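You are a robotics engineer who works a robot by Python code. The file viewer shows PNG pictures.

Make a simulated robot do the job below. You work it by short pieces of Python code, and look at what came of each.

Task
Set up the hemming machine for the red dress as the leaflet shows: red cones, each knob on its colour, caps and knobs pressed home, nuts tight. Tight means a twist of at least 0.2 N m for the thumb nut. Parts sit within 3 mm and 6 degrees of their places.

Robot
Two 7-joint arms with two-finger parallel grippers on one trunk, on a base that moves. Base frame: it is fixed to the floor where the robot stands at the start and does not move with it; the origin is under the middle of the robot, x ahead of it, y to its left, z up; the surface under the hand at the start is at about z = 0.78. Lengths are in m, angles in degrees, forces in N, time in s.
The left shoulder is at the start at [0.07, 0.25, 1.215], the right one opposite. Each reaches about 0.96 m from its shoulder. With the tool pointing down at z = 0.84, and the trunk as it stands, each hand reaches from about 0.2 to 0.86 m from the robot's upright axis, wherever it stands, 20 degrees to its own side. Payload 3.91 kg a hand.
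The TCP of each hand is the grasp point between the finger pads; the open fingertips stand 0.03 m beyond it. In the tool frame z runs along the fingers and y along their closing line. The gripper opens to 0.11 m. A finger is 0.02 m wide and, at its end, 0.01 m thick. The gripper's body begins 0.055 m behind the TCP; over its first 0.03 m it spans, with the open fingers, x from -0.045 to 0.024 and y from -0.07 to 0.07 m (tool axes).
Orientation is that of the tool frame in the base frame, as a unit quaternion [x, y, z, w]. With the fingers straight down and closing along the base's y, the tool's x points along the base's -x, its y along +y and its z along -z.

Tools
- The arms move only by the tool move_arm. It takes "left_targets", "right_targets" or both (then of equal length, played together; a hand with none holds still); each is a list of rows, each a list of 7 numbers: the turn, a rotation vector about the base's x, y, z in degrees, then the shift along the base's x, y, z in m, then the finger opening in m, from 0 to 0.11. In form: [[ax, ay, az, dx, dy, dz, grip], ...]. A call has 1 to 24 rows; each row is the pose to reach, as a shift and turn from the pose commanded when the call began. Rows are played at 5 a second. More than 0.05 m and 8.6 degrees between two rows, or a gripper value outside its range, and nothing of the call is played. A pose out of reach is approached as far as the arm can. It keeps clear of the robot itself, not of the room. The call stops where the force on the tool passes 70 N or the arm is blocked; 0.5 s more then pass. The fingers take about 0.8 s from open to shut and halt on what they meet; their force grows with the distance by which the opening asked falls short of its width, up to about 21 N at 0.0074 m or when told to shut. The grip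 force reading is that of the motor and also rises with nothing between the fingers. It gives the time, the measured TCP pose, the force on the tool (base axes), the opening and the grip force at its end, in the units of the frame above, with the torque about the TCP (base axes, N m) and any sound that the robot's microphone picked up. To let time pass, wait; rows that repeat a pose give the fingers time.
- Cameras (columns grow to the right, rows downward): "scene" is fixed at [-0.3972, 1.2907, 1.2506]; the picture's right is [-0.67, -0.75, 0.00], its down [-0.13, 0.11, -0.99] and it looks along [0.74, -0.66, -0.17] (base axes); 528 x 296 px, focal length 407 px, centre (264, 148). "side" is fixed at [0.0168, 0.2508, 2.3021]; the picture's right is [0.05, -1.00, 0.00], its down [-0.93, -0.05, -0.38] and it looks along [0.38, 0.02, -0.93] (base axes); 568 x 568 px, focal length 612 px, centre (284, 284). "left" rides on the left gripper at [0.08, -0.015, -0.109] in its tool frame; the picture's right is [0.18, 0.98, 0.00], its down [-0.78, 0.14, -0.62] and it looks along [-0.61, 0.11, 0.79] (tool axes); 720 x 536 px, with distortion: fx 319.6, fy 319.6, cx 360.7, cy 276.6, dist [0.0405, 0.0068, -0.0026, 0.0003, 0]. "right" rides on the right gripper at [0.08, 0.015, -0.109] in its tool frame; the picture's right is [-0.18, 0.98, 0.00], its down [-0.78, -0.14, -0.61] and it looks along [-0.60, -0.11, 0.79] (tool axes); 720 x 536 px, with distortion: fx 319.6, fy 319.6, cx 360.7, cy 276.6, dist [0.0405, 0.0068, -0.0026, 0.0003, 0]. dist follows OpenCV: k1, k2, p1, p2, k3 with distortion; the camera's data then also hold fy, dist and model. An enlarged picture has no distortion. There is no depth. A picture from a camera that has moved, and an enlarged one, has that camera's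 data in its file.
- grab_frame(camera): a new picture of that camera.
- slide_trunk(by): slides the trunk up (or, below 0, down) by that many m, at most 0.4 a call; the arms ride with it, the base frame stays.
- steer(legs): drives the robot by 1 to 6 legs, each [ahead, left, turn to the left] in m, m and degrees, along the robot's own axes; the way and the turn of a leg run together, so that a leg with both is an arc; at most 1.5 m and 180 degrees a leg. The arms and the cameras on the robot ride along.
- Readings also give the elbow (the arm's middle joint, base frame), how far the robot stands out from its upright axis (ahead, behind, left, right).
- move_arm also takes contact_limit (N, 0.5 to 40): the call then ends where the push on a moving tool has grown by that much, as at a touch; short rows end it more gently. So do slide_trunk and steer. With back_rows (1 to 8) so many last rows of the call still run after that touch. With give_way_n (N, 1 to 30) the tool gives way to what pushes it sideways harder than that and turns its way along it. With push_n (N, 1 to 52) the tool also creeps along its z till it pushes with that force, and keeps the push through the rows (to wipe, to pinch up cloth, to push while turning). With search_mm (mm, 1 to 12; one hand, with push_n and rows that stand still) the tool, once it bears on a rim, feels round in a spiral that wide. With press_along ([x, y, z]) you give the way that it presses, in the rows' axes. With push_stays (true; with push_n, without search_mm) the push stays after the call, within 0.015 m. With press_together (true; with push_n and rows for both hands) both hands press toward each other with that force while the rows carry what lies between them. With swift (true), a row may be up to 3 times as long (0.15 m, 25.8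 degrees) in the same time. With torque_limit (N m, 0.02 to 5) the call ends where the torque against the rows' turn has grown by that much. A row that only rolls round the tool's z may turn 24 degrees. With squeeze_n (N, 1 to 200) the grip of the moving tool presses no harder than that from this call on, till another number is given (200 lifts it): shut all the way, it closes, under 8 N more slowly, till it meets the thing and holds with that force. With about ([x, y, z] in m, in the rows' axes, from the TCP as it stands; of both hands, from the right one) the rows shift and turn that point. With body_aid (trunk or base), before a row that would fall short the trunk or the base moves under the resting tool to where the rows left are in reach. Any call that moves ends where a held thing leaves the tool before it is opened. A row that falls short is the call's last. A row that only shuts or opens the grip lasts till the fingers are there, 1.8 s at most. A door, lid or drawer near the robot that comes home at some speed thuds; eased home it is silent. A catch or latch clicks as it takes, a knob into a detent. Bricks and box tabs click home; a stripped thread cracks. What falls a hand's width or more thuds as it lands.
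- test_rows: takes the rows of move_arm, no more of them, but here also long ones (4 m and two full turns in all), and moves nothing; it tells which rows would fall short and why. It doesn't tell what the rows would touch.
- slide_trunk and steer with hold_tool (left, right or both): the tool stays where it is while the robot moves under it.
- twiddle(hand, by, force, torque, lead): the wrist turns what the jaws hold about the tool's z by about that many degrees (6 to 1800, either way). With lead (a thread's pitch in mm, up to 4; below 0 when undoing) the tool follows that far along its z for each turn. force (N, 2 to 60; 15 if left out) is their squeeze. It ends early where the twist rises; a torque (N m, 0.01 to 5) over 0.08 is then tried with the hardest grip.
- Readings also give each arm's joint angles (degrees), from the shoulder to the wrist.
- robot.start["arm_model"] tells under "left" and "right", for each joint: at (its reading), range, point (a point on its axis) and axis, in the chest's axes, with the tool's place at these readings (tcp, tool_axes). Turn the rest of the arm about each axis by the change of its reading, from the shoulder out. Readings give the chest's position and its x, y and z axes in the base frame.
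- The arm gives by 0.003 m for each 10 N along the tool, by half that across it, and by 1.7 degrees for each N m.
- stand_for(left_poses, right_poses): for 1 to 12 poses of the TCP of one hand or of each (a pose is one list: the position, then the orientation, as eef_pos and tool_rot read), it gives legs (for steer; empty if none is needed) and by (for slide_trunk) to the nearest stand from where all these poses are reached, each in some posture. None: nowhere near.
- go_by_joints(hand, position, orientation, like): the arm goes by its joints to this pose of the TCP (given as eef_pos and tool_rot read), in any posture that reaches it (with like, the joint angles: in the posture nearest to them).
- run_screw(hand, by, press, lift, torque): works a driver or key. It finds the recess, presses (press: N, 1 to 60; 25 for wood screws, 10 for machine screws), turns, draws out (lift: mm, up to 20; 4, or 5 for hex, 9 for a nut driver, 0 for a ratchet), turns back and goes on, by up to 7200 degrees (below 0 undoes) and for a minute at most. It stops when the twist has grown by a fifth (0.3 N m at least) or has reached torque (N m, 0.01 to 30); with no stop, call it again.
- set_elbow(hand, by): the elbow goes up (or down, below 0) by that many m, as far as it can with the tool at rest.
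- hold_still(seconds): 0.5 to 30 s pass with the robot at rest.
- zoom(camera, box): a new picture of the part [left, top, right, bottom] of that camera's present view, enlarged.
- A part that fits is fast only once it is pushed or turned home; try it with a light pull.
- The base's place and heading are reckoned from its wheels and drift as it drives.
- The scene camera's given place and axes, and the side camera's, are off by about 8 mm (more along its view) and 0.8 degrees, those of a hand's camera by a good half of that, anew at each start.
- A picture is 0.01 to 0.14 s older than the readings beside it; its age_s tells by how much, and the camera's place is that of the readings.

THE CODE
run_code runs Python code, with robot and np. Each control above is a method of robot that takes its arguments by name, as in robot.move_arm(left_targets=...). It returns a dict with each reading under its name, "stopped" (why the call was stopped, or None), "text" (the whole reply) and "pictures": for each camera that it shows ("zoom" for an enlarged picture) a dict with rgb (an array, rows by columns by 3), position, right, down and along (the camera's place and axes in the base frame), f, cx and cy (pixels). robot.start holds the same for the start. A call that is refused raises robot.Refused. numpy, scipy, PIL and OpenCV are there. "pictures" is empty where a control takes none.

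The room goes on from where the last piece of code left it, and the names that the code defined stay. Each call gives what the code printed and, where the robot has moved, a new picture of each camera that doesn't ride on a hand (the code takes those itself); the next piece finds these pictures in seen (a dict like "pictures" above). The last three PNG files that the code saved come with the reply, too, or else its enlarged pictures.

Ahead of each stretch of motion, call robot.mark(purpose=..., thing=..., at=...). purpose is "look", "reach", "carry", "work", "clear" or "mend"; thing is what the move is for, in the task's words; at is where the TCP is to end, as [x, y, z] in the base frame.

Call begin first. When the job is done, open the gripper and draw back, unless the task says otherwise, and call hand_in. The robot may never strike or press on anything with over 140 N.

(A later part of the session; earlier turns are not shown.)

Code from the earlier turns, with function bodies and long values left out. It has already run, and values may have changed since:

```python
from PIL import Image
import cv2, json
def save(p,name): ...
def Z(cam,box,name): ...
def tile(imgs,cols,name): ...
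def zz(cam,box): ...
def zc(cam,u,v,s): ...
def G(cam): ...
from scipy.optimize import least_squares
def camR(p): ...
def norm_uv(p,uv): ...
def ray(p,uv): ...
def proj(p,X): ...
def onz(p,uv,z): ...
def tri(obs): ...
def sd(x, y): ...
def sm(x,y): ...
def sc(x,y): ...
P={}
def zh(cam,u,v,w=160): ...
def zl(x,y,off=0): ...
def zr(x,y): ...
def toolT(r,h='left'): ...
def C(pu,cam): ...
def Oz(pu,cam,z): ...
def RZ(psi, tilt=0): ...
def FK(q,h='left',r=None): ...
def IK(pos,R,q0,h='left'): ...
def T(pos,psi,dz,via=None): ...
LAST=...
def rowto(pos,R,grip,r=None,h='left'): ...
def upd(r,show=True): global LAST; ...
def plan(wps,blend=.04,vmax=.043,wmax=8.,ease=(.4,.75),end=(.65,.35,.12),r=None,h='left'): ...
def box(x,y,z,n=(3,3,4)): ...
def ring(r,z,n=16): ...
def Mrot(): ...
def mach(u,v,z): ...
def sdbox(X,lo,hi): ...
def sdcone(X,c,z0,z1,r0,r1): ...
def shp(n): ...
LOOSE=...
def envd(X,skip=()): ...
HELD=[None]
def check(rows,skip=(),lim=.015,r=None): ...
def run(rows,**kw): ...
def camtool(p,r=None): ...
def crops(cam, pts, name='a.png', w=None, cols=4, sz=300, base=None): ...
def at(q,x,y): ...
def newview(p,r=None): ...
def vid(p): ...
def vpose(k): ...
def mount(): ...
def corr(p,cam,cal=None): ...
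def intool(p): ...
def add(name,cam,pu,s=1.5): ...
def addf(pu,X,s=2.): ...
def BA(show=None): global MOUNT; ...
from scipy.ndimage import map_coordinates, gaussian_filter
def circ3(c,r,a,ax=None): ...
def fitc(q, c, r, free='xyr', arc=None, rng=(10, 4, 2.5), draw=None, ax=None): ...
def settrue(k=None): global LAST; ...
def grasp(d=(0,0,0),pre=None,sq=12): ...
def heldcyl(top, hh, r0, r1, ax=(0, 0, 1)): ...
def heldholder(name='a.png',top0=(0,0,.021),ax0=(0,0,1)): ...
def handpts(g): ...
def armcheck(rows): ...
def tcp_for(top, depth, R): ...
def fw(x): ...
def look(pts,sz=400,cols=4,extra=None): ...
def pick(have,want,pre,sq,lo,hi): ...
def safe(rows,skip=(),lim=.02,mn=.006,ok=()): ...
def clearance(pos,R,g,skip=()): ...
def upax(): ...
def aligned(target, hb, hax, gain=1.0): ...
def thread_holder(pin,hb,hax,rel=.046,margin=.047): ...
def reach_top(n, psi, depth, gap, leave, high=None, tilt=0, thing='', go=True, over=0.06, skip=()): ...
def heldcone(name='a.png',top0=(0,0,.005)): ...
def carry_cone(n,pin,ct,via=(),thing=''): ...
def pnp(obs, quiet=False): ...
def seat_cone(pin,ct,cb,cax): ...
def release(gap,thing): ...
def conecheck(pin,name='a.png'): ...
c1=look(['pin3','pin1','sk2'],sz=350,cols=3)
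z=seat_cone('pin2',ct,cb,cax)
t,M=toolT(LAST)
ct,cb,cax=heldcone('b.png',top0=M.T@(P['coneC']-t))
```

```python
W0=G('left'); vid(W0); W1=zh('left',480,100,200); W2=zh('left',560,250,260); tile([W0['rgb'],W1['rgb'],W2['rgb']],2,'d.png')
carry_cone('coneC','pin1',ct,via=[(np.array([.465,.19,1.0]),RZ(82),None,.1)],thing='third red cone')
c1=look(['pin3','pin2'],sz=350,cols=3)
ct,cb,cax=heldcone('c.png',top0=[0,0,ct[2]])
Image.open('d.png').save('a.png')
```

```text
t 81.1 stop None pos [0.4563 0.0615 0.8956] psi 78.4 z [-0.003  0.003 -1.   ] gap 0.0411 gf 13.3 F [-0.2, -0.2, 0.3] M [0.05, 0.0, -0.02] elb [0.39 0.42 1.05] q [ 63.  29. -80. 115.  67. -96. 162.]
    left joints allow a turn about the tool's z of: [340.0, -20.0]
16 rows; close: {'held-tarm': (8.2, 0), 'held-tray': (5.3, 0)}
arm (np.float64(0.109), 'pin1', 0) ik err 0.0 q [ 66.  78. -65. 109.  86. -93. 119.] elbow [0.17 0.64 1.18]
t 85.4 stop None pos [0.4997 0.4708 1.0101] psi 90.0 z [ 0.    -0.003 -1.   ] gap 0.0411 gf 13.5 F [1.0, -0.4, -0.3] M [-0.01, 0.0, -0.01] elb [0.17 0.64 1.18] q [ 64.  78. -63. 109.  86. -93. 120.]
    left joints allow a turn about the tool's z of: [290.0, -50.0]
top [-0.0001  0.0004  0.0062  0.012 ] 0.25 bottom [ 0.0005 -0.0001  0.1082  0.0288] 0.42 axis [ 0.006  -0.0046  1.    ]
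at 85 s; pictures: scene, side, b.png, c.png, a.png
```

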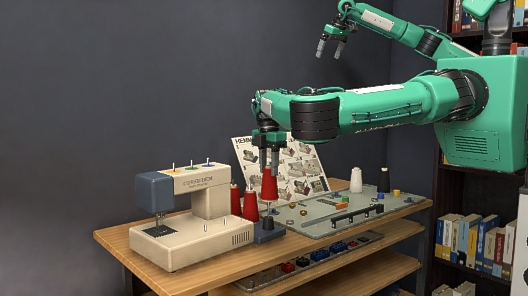

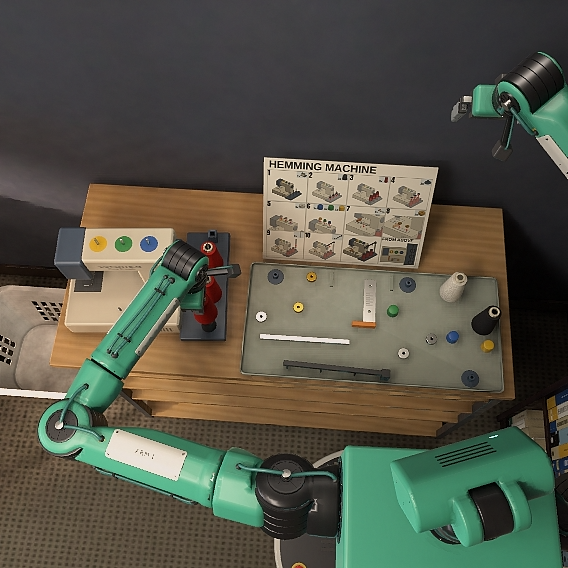

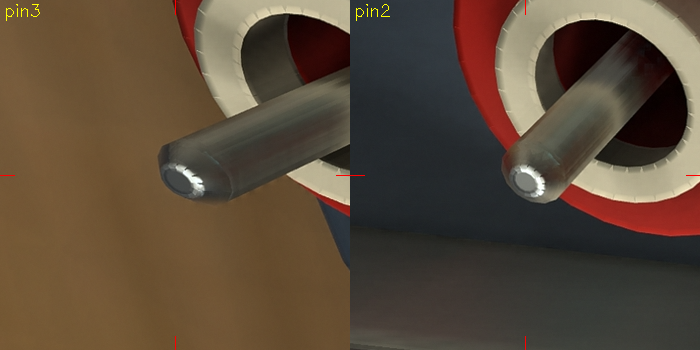

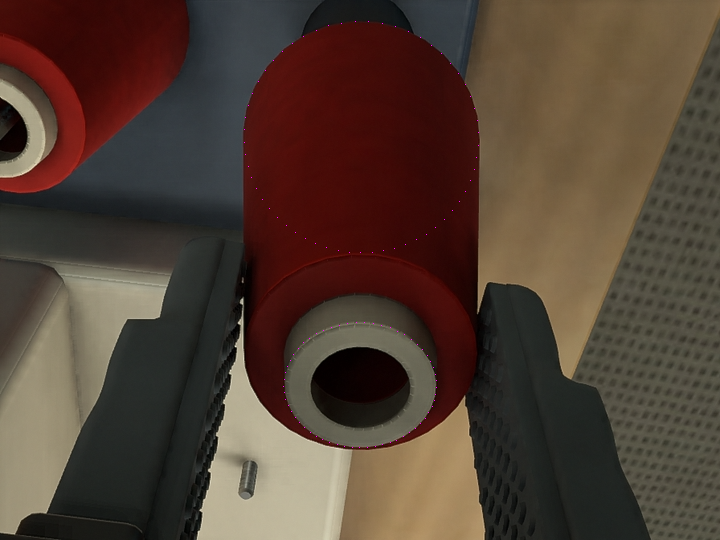

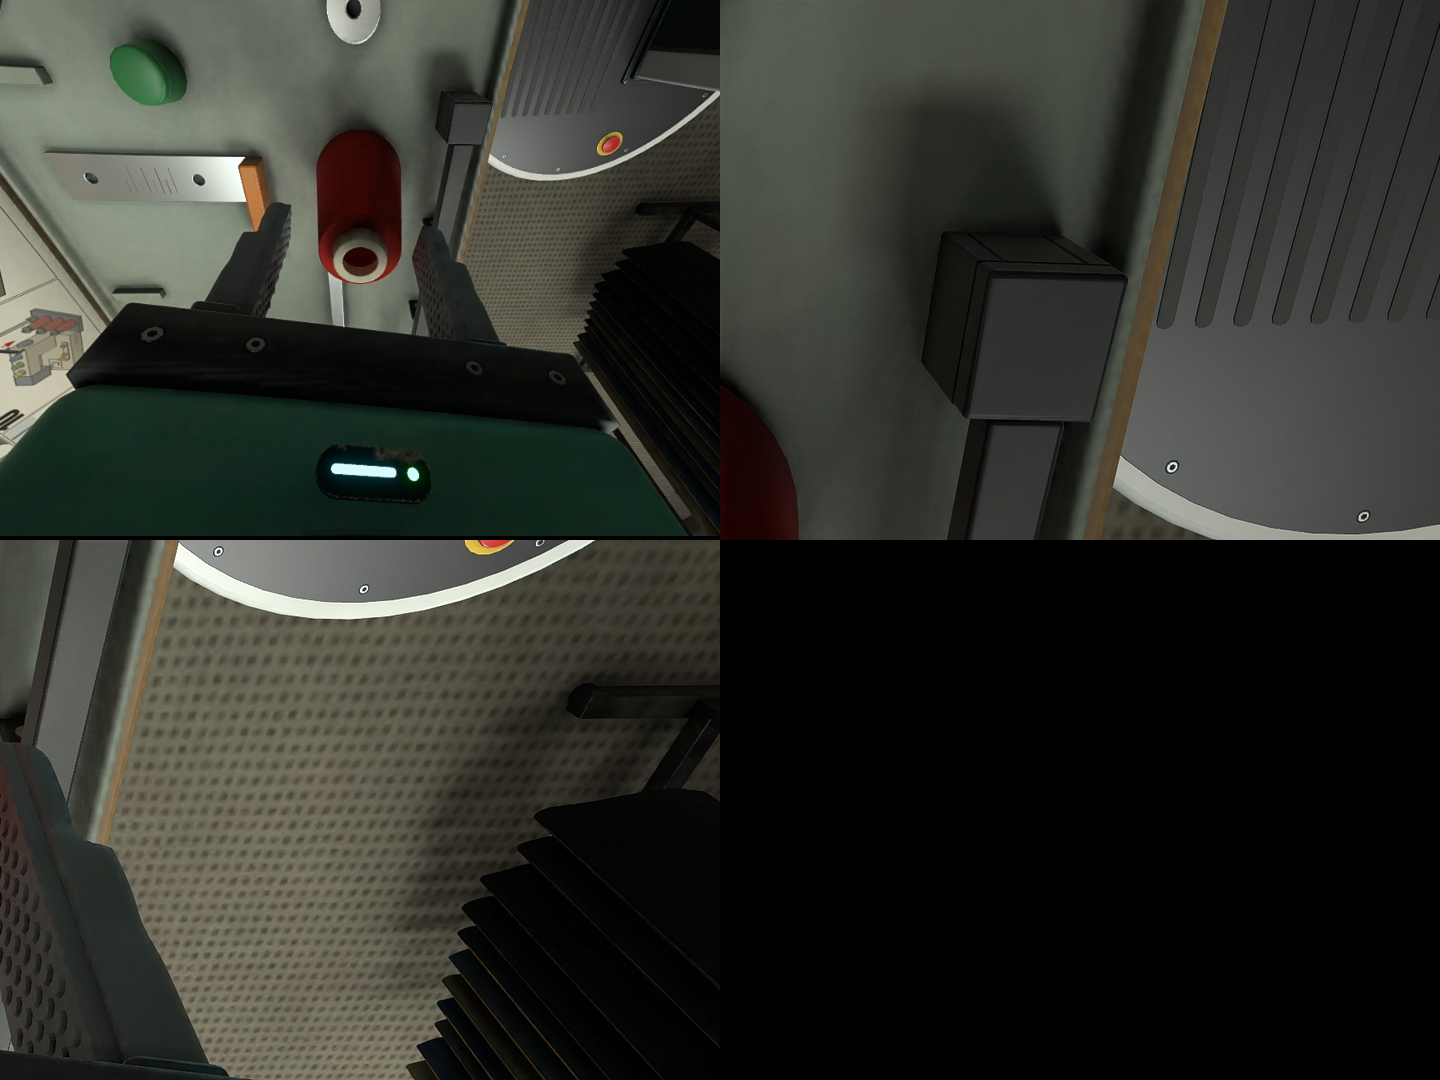

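```python
pnp([('pin3',at(c1['pin3'],179,181),2),('pin2',at(c1['pin2'],524.5,182),2)])
z=seat_cone('pin1',ct,cb,cax); assert z<.918
release(.056,'third red cone'); LOOSE['cone1']=np.r_[P['pin1'][:2],.9135]; t,M=toolT(LAST)
print(P['capA'],P['capB'],P['capC'],P['holA'])
def heldcap(name='a.png',top0=(0,0,.017)):
    u,v=proj(intool(G('left')),np.array(top0)+[0,0,.012])[0]; p=zh('left',u,v,150); q=intool(p); d=p['rgb'].copy()
    a,e1,_=fitc(q,top0,.0035,'xy',rng=(22,8,3),draw=d)
    b,e2,_=fitc(q,a[:3]+[0,0,.017],.022,'xyz',arc=[(-60,60),(140,220)],draw=d,rng=(20,8,3))
    Image.fromarray(d).save(name); print('hole',a,e1,'rim',b,e2); return a[:3],b[:3]
rows=reach_top('capA',90,.012,.036,[(t+[0,0,.03],None,None,.02),(t+[.005,-.06,.05],None,.05,.03)],thing='first cap',over=.05,skip=['cone1'],high=.94)
t,M=toolT(LAST); print(M.T@(P['capA']-t)); pt,pb=heldcap('b.png',top0=M.T@(P['capA']-t)); conecheck('pin1')
```

```text
pnp [-0.02 -0.03 -0.01] [-0.1 -0.6  0.1] res mm [0.06 0.09]
[0.3618 0.261  0.    ] [  1.9017   2.5654 -91.7357]
t 87.1 stop None pos [0.5031 0.4743 0.9305] psi 90.1 z [-0.006  0.003 -1.   ] gap 0.0411 gf 13.6 F [0.4, 0.4, -0.9] M [-0.02, 0.01, 0.03] elb [0.17 0.63 1.17] q [ 60.  76. -70. 106.  81. -84. 119.]
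    left joints allow a turn about the tool's z of: [290.0, -50.0]
t 88.7 stop stopped in row 6 (left hand): the force on the tool changed by as much as was asked; the commanded pose now lies on the row's line, as far along as the tool got pos [0.5026 0.4746 0.9191] psi 90.2 z [-0.006 -0.    -1.   ] gap 0.0411 gf 13.6 F [0.1, -0.3, -0.7] M [-0.01, -0.03, -0.02] elb [0.17 0.64 1.17] q [ 59.  76. -70. 106.  80. -82. 119.]
    left joints allow a turn about the tool's z of: [290.0, -50.0] | stopped in row 6 (left hand): the force on the tool changed by as much as was asked; the commanded pose now lies on the row's line, as far along as the tool got
cone top z 0.9128594923338241
t 89.2 stop None pos [0.5026 0.4728 0.9186] psi 90.2 z [-0.001  0.007 -1.   ] gap 0.0564 gf 0.1 F [0.7, 1.7, 0.2] M [-0.02, 0.0, 0.02] elb [0.17 0.63 1.17] q [ 59.  76. -70. 106.  80. -82. 120.]
    left joints allow a turn about the tool's z of: [290.0, -50.0]
[0.653  0.3112 0.8007] [ 0.6468 -0.0417  0.8008] [ 0.3994 -0.1918  0.8008] [0.5853 0.3003 0.8187]
11 rows; close: {'finger-tray': (7.7, 10)}
arm (np.float64(0.062), 'pin1', 10) ik err 0.0 q [ 61.  43. -74.  79.  70. -82. 125.] elbow [0.34 0.51 1.07]
t 91.9 stop None pos [0.6534 0.3127 0.8204] psi 89.8 z [-0.001 -0.001 -1.   ] gap 0.0362 gf 0.0 F [-0.6, -0.4, 1.1] M [0.0, -0.03, 0.03] elb [0.34 0.51 1.07] q [ 60.  43. -74.  80.  70. -82. 125.]
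    left joints allow a turn about the tool's z of: [300.0, -50.0]
[0.0015 0.0004 0.0197]
hole [ 0.0007 -0.0005  0.0197  0.0035] 0.26 rim [ 0.0019 -0.0007  0.0333  0.022 ] 0.47
at 92 s; pictures: scene, side, b.png, a.png
```

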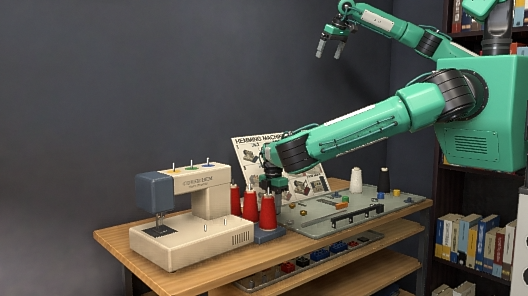

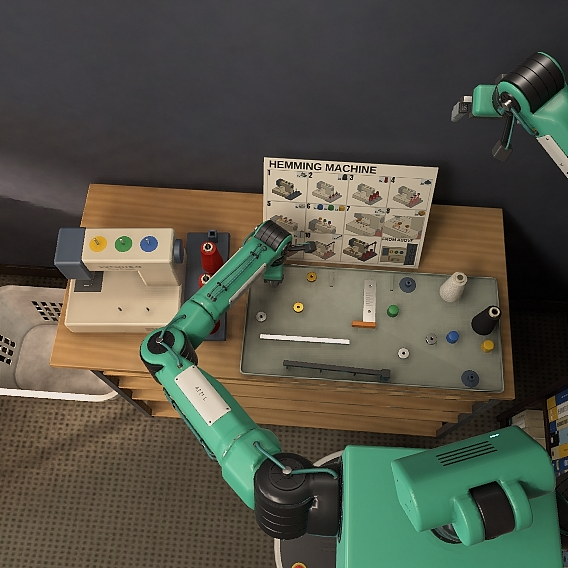

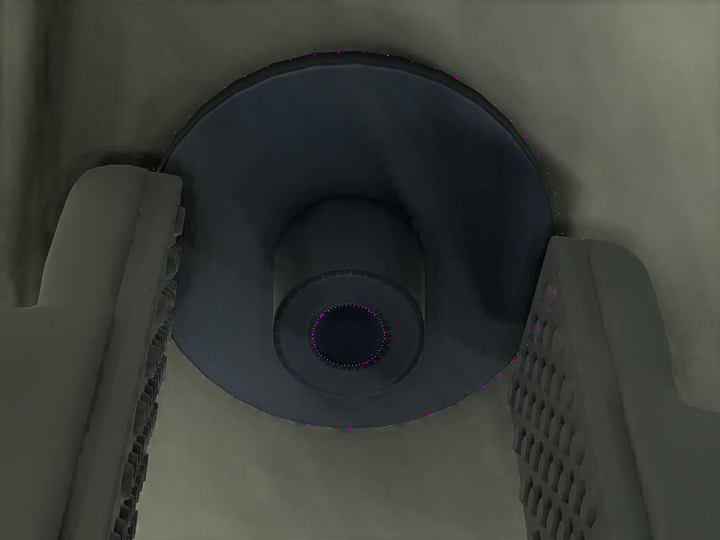

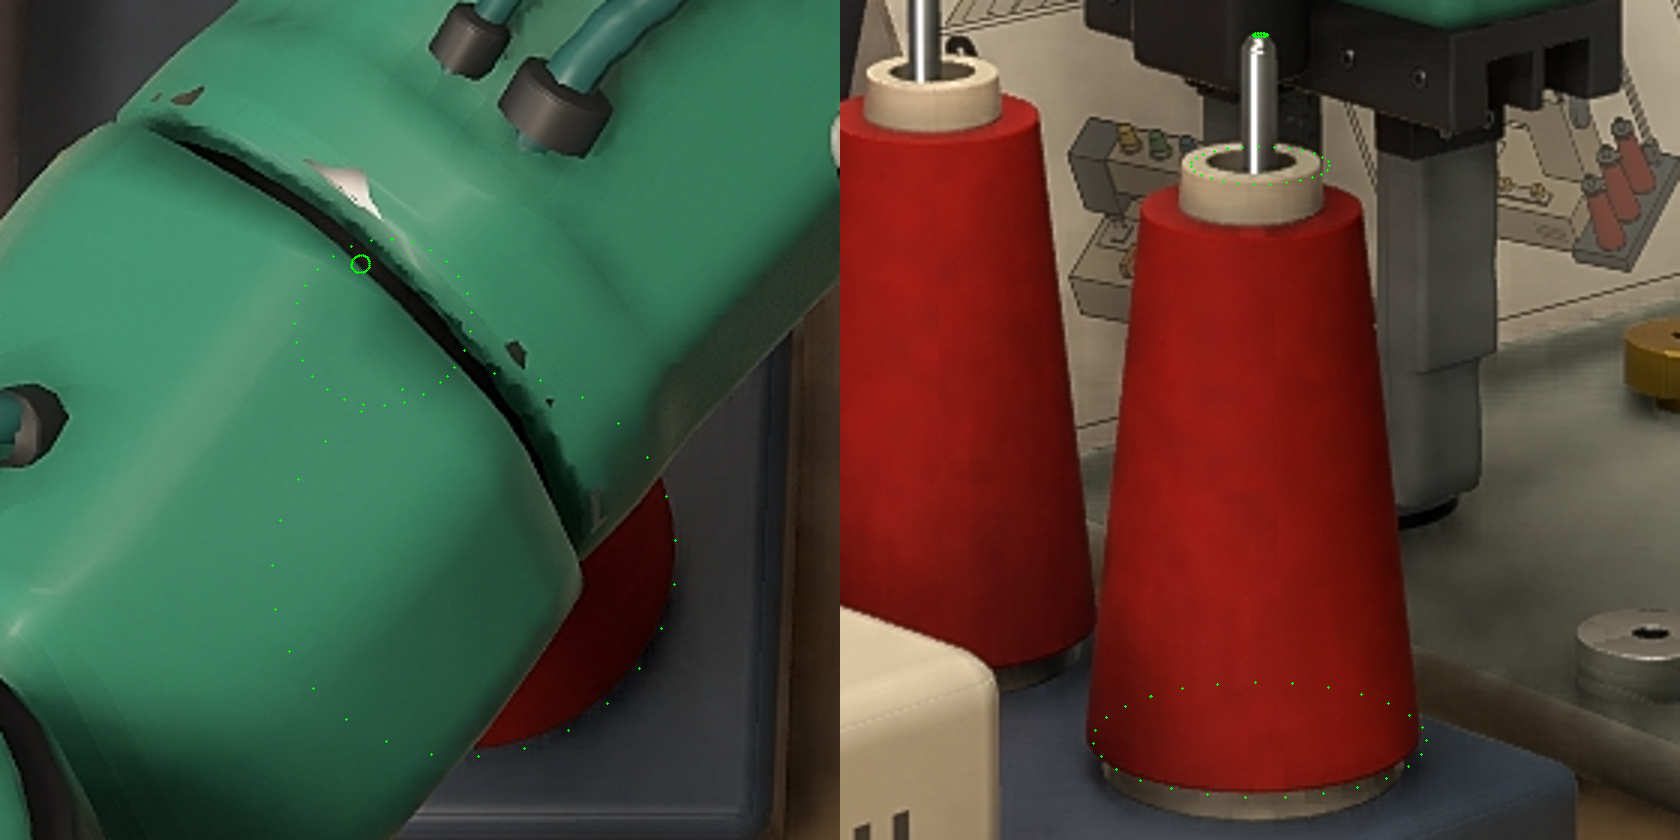

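```python
def fitm(q,c,circles,ax=(0,0,1.),free=3,rng=(14,6,3,2),draw=None,prior=.002):
    # circles: (offset along ax, radius, arcs). free=3: centre; 5: centre and lean
    im=np.log(gaussian_filter(q['rgb'].astype(float),(.8,.8,0))+12); ax0=np.array(ax,float); x=np.r_[c,ax0[:2]].astype(float); x0=x.copy()
    A=[np.radians(np.concatenate([np.arange(*ar,3.) for ar in arcs])) for _,_,arcs in circles]
    def pts(y,da=0):
        a=np.r_[y[3:5],np.sign(ax0[2])*np.sqrt(1-y[3]**2-y[4]**2)]
        return proj(q,np.vstack([circ3(y[:3]+a*o,r,an+da,a) for (o,r,_),an in zip(circles,A)]))
    for R_ in rng:
        uv=pts(x); tg=pts(x,.01)-uv; nr=np.stack([tg[:,1],-tg[:,0]],1); nr/=np.linalg.norm(nr,axis=1)[:,None]
        s=np.arange(-R_,R_+.01,.25); S=uv[:,None]+s[None,:,None]*nr[:,None]
        pr=np.stack([map_coordinates(im[...,k],[S[...,1]-.5,S[...,0]-.5],order=1,mode='nearest') for k in range(3)],-1)
        j=np.linalg.norm(np.gradient(pr,axis=1),axis=2).argmax(1); E=S[np.arange(len(uv)),j]
        ok=(j>0)&(j<len(s)-1)&(E>1).all(1)&(E[:,0]<im.shape[1]-1)&(E[:,1]<im.shape[0]-1)
        def f(v):
            y=x.copy(); y[:free]=v; return np.r_[((pts(y)-E)*nr).sum(1)[ok],(y[2]-x0[2])/prior*.5,(y[3:]-x0[3:])/.03*.5]
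        so=least_squares(f,x[:free],loss='cauchy',f_scale=.7,x_scale=1e-4); x[:free]=so.x
    if draw is not None:
        for u,v in pts(x): cv2.circle(draw,(int(u),int(v)),0,(255,0,255),1)
    return x[:3],np.r_[x[3:5],np.sign(ax0[2])*np.sqrt(1-x[3]**2-x[4]**2)],(round(float(np.median(np.abs(so.fun))),2),int(ok.sum()),len(ok))
def heldcap(name='a.png',top0=(0,0,.0165),free=3):
    u,v=proj(intool(G('left')),np.array(top0)+[0,0,.012])[0]; p=zh('left',u,v,150); q=intool(p); d=p['rgb'].copy()
    a,e1,_=fitc(q,top0,.0035,'xy',rng=(22,8,3))
    c,ax,e=fitm(q,a[:3],[(0,.0035,[(-90,90)]),(0,.0075,[(110,250)]),(.0175,.022,[(-45,45)]),(.0152,.022,[(160,200)])],free=free,draw=d,rng=(7,4,2.5))
    Image.fromarray(d).save(name); print('cap',c,ax,e); return c,ax
pt,pax=heldcap(top0=pt)
```

```text
cap [-0.0002 -0.0004  0.0212] [0. 0. 1.] (0.33, 149, 151)
at 92 s; pictures: a.png
```

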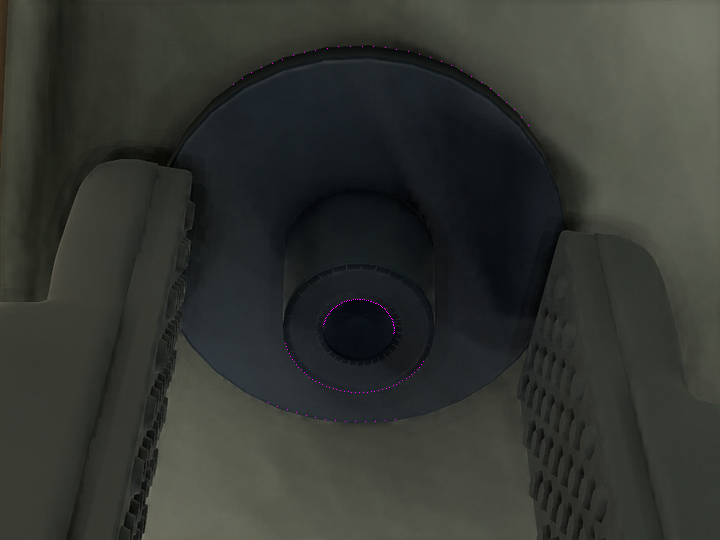

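```python
def carry_cap(n,pin,pt,via,thing):
    pick(pt,[0,0,.0167],.026,200,.011,.017); LOOSE.pop(n)
    HELD[0]=np.vstack([ring(.022,.0345),ring(.022,.031)])
    t,M=toolT(LAST); tgt=P[pin]+[0,0,.007+.0345]
    rows=plan([(t+[0,0,.07],None,None,.05)]+list(via)+[(tgt+[0,-.055,.025],RZ(90),None,.04),(tgt+[0,0,.02],None,None,.012),(tgt,)])
    safe(rows,ok=[pin]); armcheck(rows)
    robot.mark(purpose='carry',thing=thing,at=[*P[pin][:2],.948]); run(rows)
carry_cap('capA','pin1',[0,-.0004,.0205],[],'first cap')
c1=look(['pin3','pin2','sk3','st2'],sz=350,cols=4)
pt,pax=heldcap('c.png',free=5)
```

```text
t 92.5 stop None pos [0.6531 0.3116 0.8173] psi 89.8 z [-0.003 -0.003 -1.   ] gap 0.0142 gf 20.8 F [-1.0, 0.8, 3.6] M [-0.06, 0.03, -0.01] elb [0.34 0.51 1.07] q [ 60.  42. -73.  79.  70. -82. 125.]
    left joints allow a turn about the tool's z of: [300.0, -50.0]
11 rows; close: {'finger-tray': (10.4, 0), 'held-tray': (5.9, 0), 'finger-pin1': (12.2, 10)}
arm (np.float64(0.071), 'pin1', 0) ik err 0.0 q [ 63.  78. -67. 108.  84. -89. 119.] elbow [0.17 0.64 1.18]
t 95.0 stop None pos [0.5019 0.4742 0.9758] psi 89.8 z [ 0.003 -0.003 -1.   ] gap 0.0142 gf 20.8 F [0.6, -0.8, 0.2] M [-0.02, -0.02, 0.0] elb [0.17 0.64 1.18] q [ 61.  78. -64. 108.  83. -89. 119.]
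    left joints allow a turn about the tool's z of: [290.0, -50.0]
pin3 outside
sk3 outside
cap [0.0001 0.0002 0.0185] [-0.0065  0.0002  1.    ] (0.26, 143, 151)
at 95 s; pictures: scene, side, a.png, b.png, c.png
```

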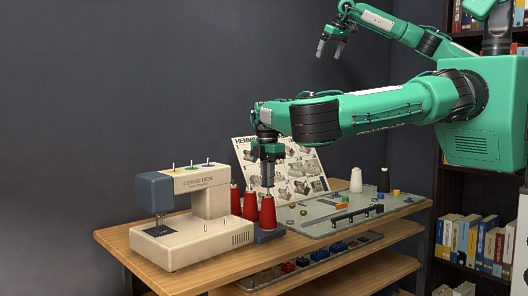

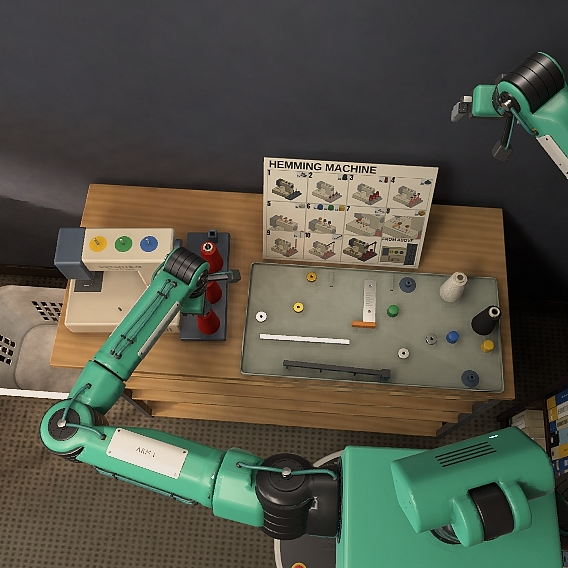

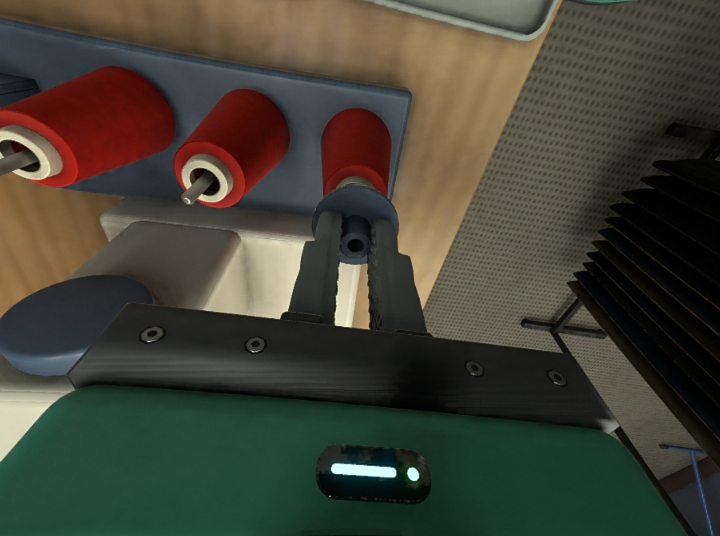

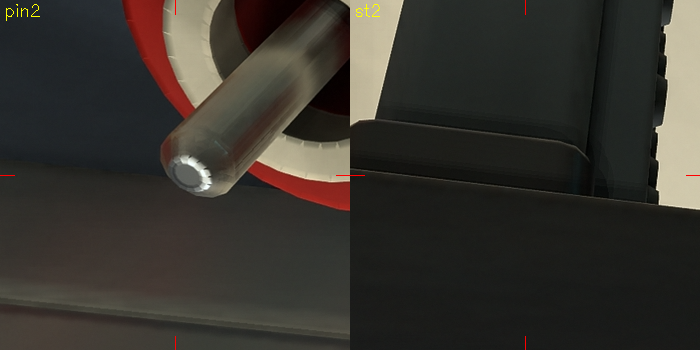

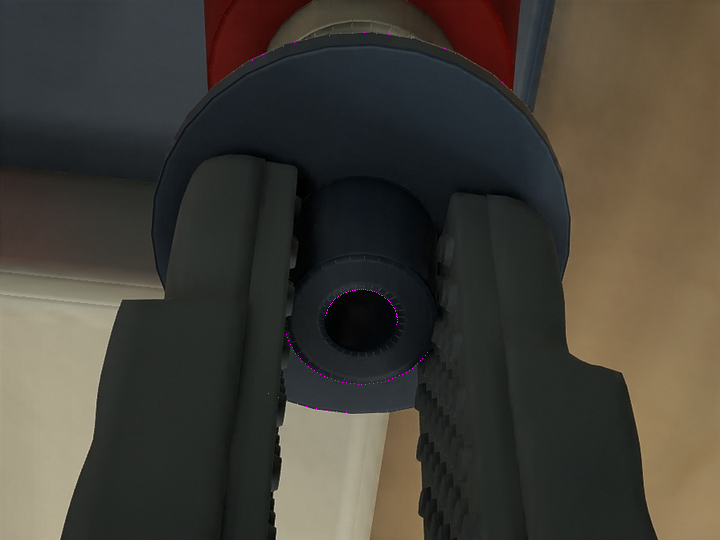

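```python
pnp([('pin2',at(c1['pin2'],185,175),2)])
def overlay(cam,centre,circles,name='a.png',sz=140,k=6,pts=()):
    p=crops(cam,{'c':np.array(centre)},name,sz=sz)['c']; q=corr(p,cam); d=np.array(Image.fromarray(p['rgb']).resize((sz*k,sz*k),Image.BICUBIC))
    for c,r_ in circles:
        for u,v in proj(q,circ3(c,r_,np.linspace(0,6.283,37))): cv2.circle(d,(int(u*k),int(v*k)),1,(0,255,0),-1)
    for X in pts:
        u,v=proj(q,X)[0]; cv2.circle(d,(int(u*k),int(v*k)),2,(255,0,255),-1)
    Image.fromarray(d).save(name); return q,d
t,M=toolT(LAST); pb=pt+pax*.018; print('bottom - tip',(t+M@pb-P['pin1'])*1000, M@pax)
q,d=overlay('scene',P['pin1']+[0,0,.003],[(t+M@pb,.022),(P['pin1'],.0013),(P['pin1']-[0,0,.01],.003)])
```

```text
pnp [-0.   -0.02 -0.  ] [ 0.7 -0.   0.3] res mm [0.02]
bottom - tip [0.688  1.4093 3.325 ] [ 0.0027  0.0041 -1.    ]
at 95 s; pictures: a.png
```

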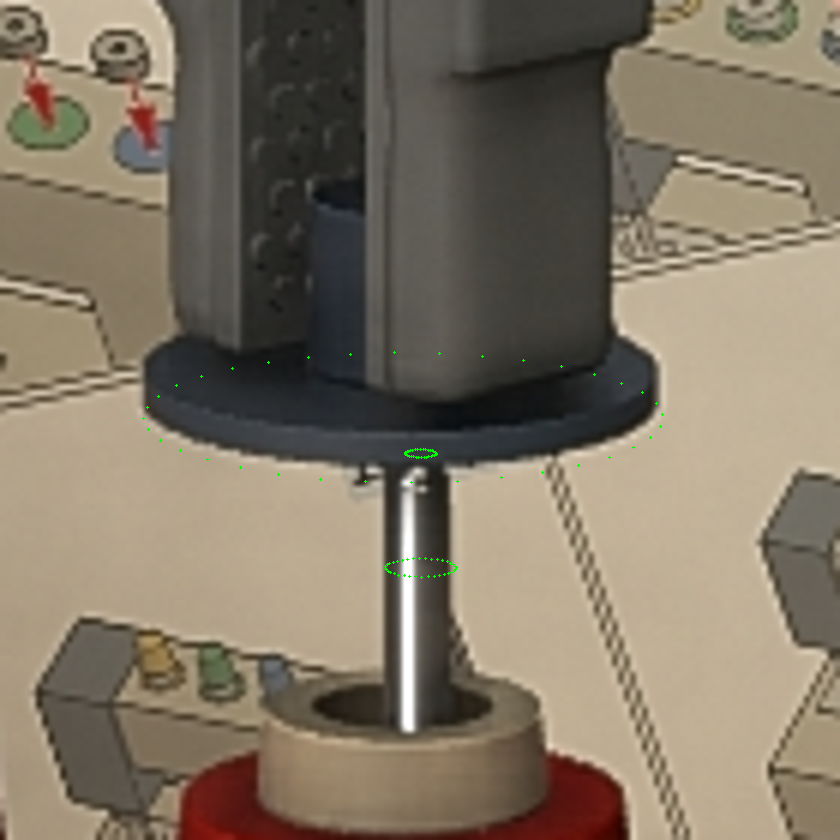

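```python
dx,dy=-.0007,-.0012
r=run([[0,0,0,dx,dy,-z,0] for z in(.002,.005,.009,.013,.017,.021,.024,.027,.030,.033)],contact_limit=6)
t,M=toolT(LAST); print('cap bottom z',t[2]-.0353)
q,d=overlay('scene',P['pin1']+[0,0,-.012],[(np.r_[P['pin1'][:2],.9138],.022),(P['pin1'],.0013)])
```

```text
t 97.5 stop stopped in row 10 (left hand): the force on the tool changed by as much as was asked; the commanded pose now lies on the row's line, as far along as the tool got pos [0.5007 0.4738 0.9503] psi 89.9 z [ 0.004  0.001 -1.   ] gap 0.0142 gf 20.1 F [2.2, 2.3, 3.3] M [0.07, 0.0, 0.01] elb [0.16 0.64 1.17] q [ 58.  77. -65. 108.  82. -86. 119.]
    left joints allow a turn about the tool's z of: [290.0, -50.0] | heard: snap | stopped in row 10 (left hand): the force on the tool changed by as much as was asked; the commanded pose now lies on the row's line, as far along as the tool got
cap bottom z 0.915
at 98 s; pictures: scene, side, a.png
```

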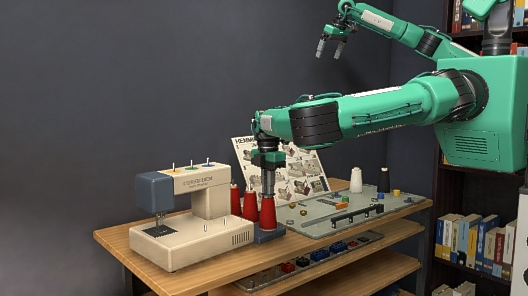

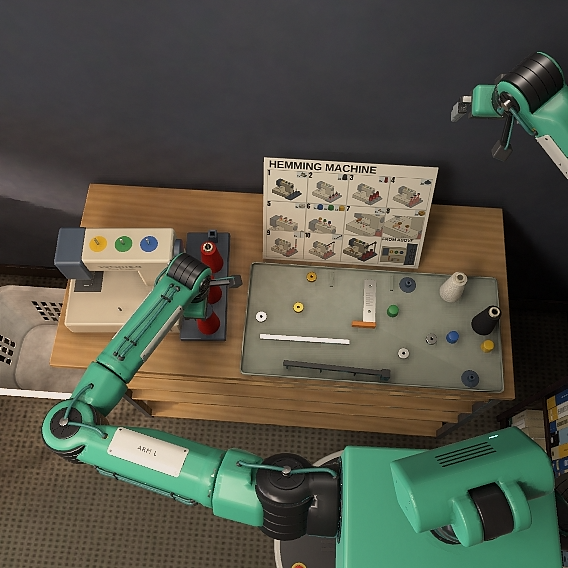

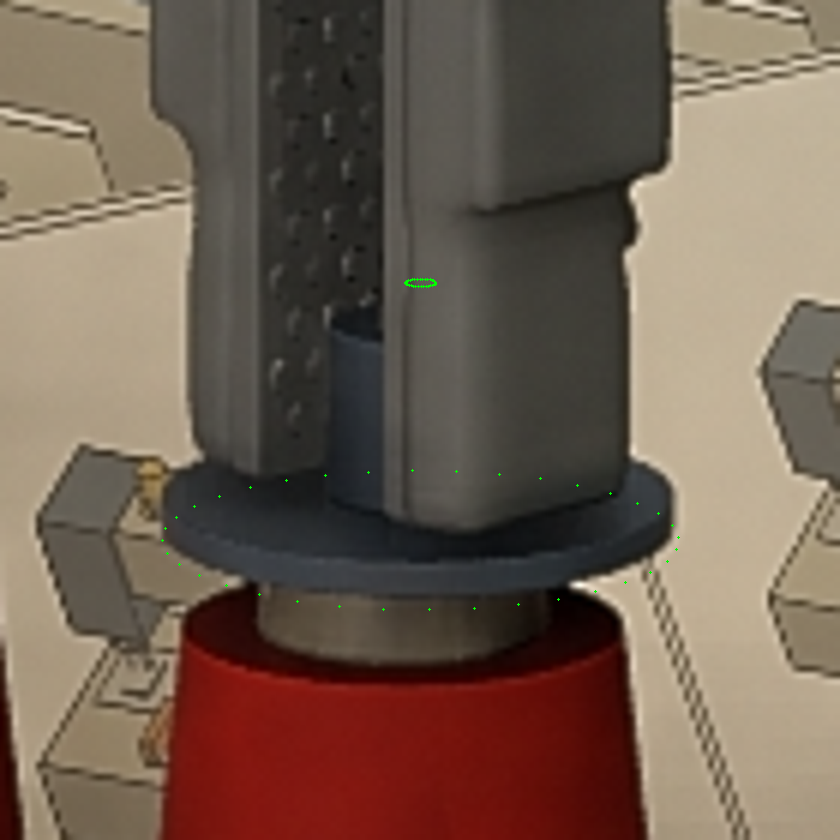

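```python
robot.mark(purpose='work',thing='first cap',at=[*P['pin1'][:2],.949])
r=run([[0,0,0,0,0,-z,0] for z in(.002,.004,.006,.008,.010)],contact_limit=14)
q,d=overlay('scene',P['pin1']+[0,0,-.012],[(np.r_[P['pin1'][:2],.9138],.022),(P['pin1'],.0013)])
```

```text
t 99.0 stop stopped in row 5 (left hand): the force on the tool changed by as much as was asked; the commanded pose now lies on the row's line, as far along as the tool got pos [0.5006 0.4738 0.9503] psi 89.9 z [ 0.006 -0.003 -1.   ] gap 0.0142 gf 21.4 F [-1.0, -1.1, 1.0] M [0.01, 0.05, -0.01] elb [0.16 0.64 1.17] q [ 58.  77. -65. 108.  81. -86. 119.]
    left joints allow a turn about the tool's z of: [290.0, -50.0] | stopped in row 5 (left hand): the force on the tool changed by as much as was asked; the commanded pose now lies on the row's line, as far along as the tool got
at 99 s; pictures: scene, side, a.png
```

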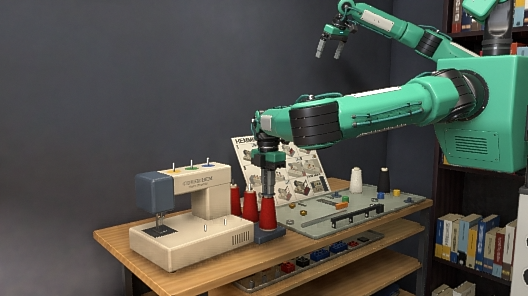

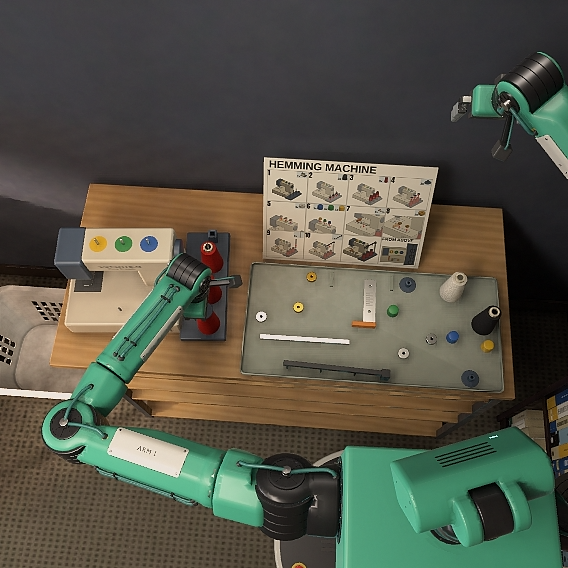

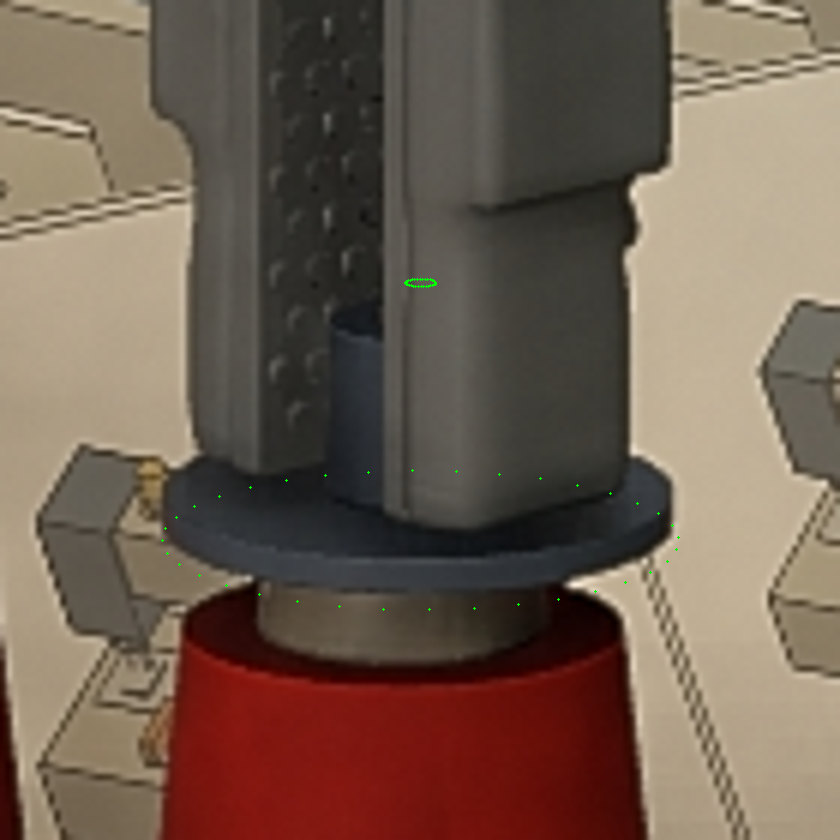

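```python
release(.034,'first cap'); LOOSE['cap1']=np.r_[P['pin1'][:2],.933]; t,M=toolT(LAST)
rows=reach_top('capB',88,.0125,.034,[(t+[0,0,.035],None,None,.02),(t+[.01,-.07,.035],None,.034,.03)],thing='second cap',over=.05,skip=['cap1'],high=.93)
t,M=toolT(LAST); print(M.T@(P['capB']-t)); pt,pax=heldcap('b.png',top0=M.T@(P['capB']-t))
q,d=overlay('scene',P['pin1']+[0,0,-.012],[(np.r_[P['pin1'][:2],.915],.022),(P['pin1'],.0013)])
```

```text
t 99.5 stop None pos [0.5007 0.4726 0.9501] psi 90.0 z [ 0.006  0.    -1.   ] gap 0.0343 gf 0.1 F [0.0, -0.2, -0.3] M [0.0, 0.02, 0.02] elb [0.17 0.64 1.17] q [ 58.  77. -65. 108.  81. -86. 120.]
    left joints allow a turn about the tool's z of: [290.0, -50.0]
18 rows; close: {'finger-cone1': (10.7, 0), 'finger-pin1': (13.4, 0), 'finger-tray': (7.3, 17)}
arm (np.float64(0.093), 'coneW', 17) ik err 0.0 q [ 64.   4. -79.  63.  63. -86. 146.] elbow [0.43 0.26 1.05]
t 104.1 stop None pos [ 0.6491 -0.0431  0.82  ] psi 88.1 z [-0.003 -0.003 -1.   ] gap 0.0343 gf 0.1 F [0.1, -0.2, -0.7] M [0.0, -0.02, -0.01] elb [0.43 0.26 1.04] q [ 64.   4. -78.  63.  62. -86. 146.]
    left joints allow a turn about the tool's z of: [320.0, -30.0]
[-0.0014  0.0023  0.0192]
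cap [-0.0029  0.0019  0.0212] [0. 0. 1.] (0.28, 149, 151)
at 104 s; pictures: scene, side, b.png, a.png
```

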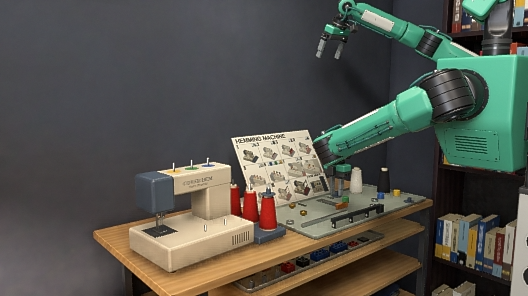

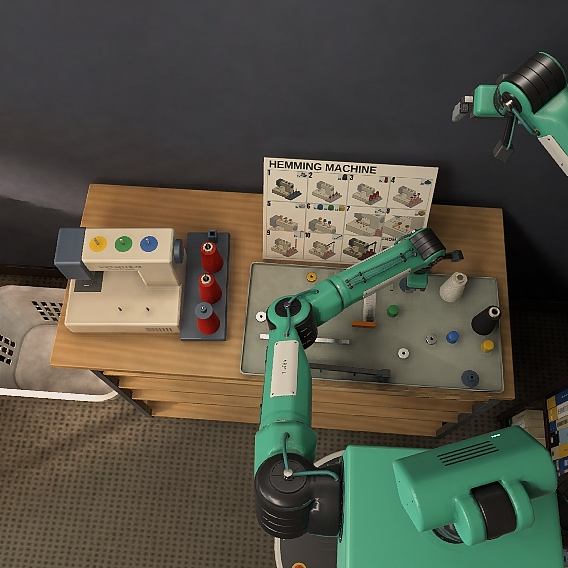

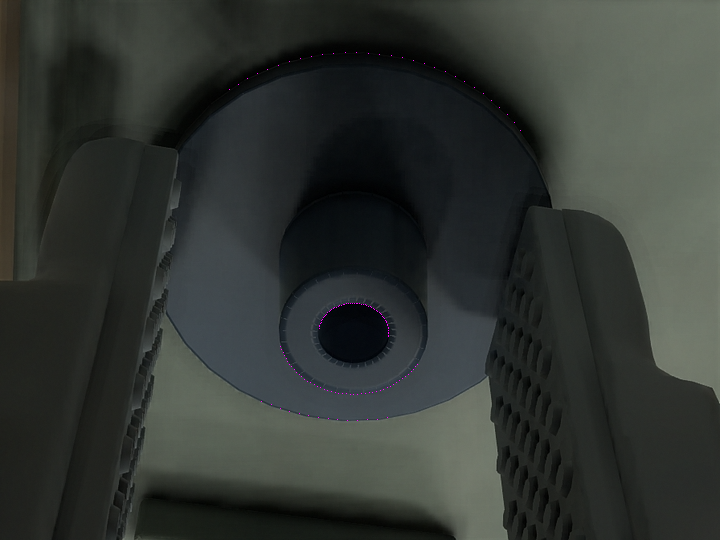

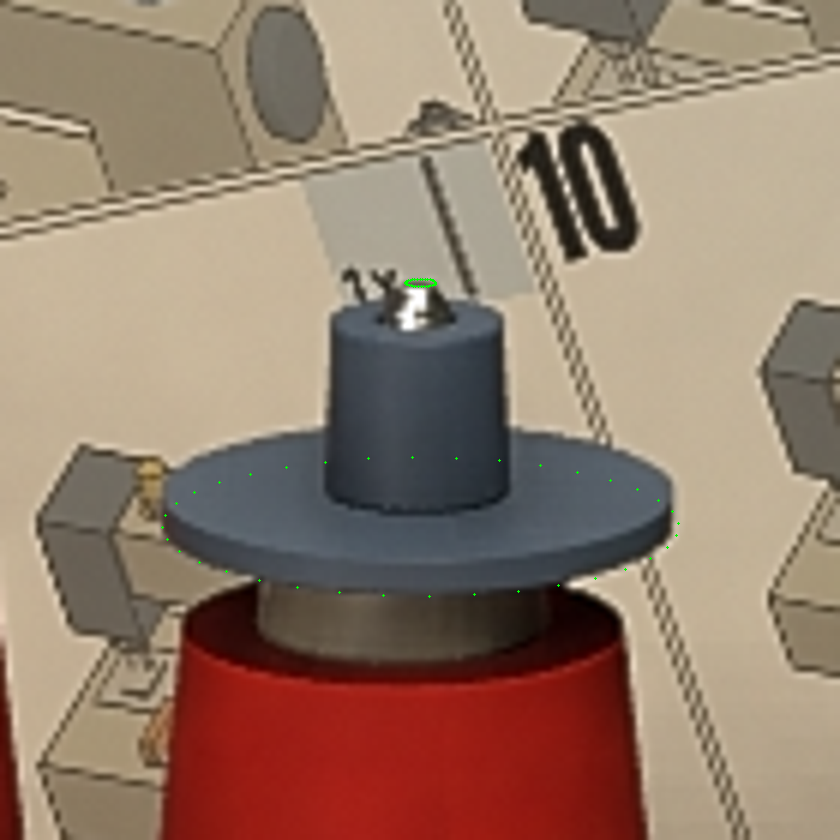

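```python
def unbias(c,dz):
    mt,_=mount(); d=c-mt; return c+d*dz/d[2]
carry_cap('capB','pin2',unbias(pt,-.0012),[(np.array([.63,.12,.95]),None,None,.1)],'second cap')
c1=look(['pin3','pin1','sk2'],sz=350,cols=4)
pt,pax=heldcap('c.png',free=5); pt=unbias(pt,-.0012)
```

```text
t 104.8 stop None pos [ 0.6457 -0.0428  0.819 ] psi 88.1 z [-0.003 -0.003 -1.   ] gap 0.0148 gf 21.1 F [0.9, -0.3, 3.7] M [-0.03, -0.03, 0.02] elb [0.43 0.26 1.04] q [ 64.   4. -78.  64.  62. -86. 146.]
    left joints allow a turn about the tool's z of: [320.0, -30.0]
17 rows; close: {'finger-tray': (12.2, 0), 'held-tray': (7.7, 0), 'finger-pin2': (12.3, 16)}
arm (np.float64(0.105), 'leaflet', 0) ik err 0.0 q [ 65.  66. -64.  92.  80. -93. 114.] elbow [0.24 0.61 1.15]
t 109.4 stop None pos [0.5871 0.48   0.9755] psi 89.5 z [-0.007  0.004 -1.   ] gap 0.0148 gf 21.4 F [0.2, 0.1, 0.0] M [0.02, 0.0, -0.04] elb [0.23 0.61 1.15] q [ 65.  66. -64.  92.  80. -94. 113.]
    left joints allow a turn about the tool's z of: [280.0, -60.0]
cap [-0.0016  0.0002  0.0188] [-0.0033 -0.0042  1.    ] (0.32, 142, 151)
at 109 s; pictures: scene, side, a.png, b.png, c.png
```

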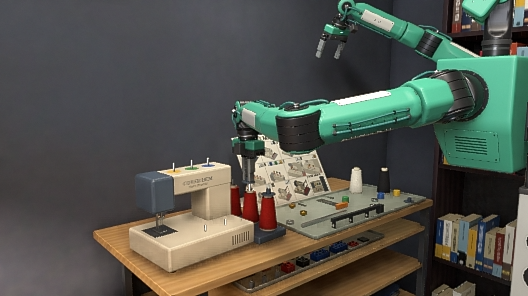

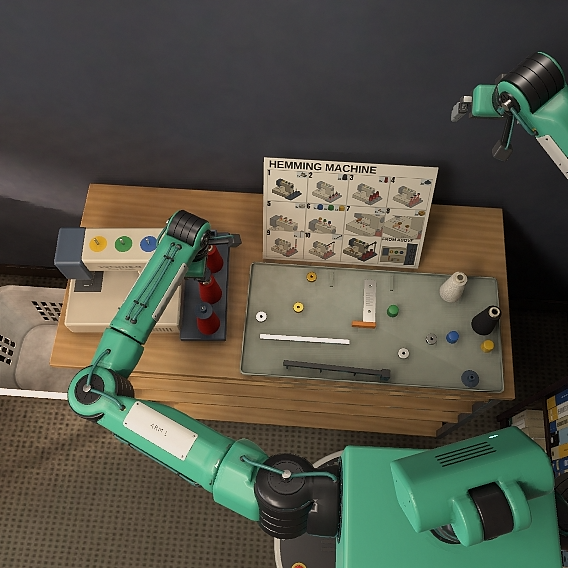

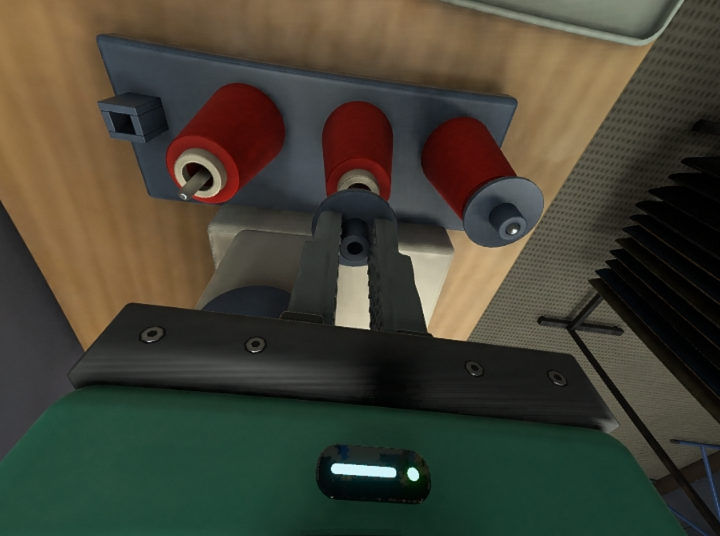

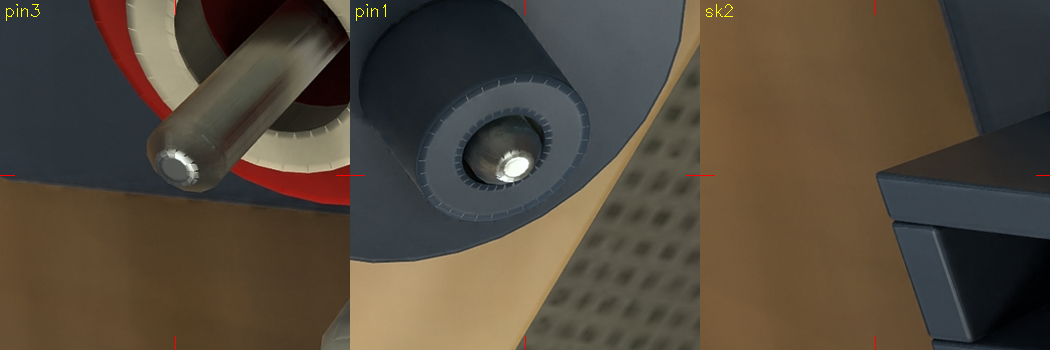

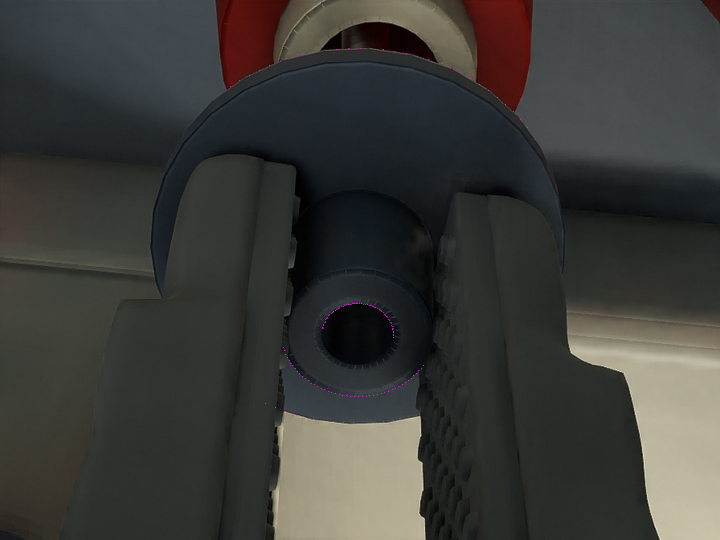

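```python
pnp([('pin3',at(c1['pin3'],173,169),2),('pin1',at(c1['pin1'],516,167),2),('sk2',at(c1['sk2'],876,175),3)])
t,M=toolT(LAST); pb=pt+pax*.018; print('bottom - tip',(t+M@pb-P['pin2'])*1000, M@pax)
q,d=overlay('scene',P['pin2']+[0,0,.003],[(t+M@pb,.022),(P['pin2'],.0013),(P['pin2']-[0,0,.01],.003)])
```

```text
pnp [-0.04 -0.   -0.04] [-0.5  0.1  0.9] res mm [0.04 0.04 0.15]
bottom - tip [0.1262 4.8316 4.9784] [-0.0018  0.007  -1.    ]
at 109 s; pictures: a.png
```

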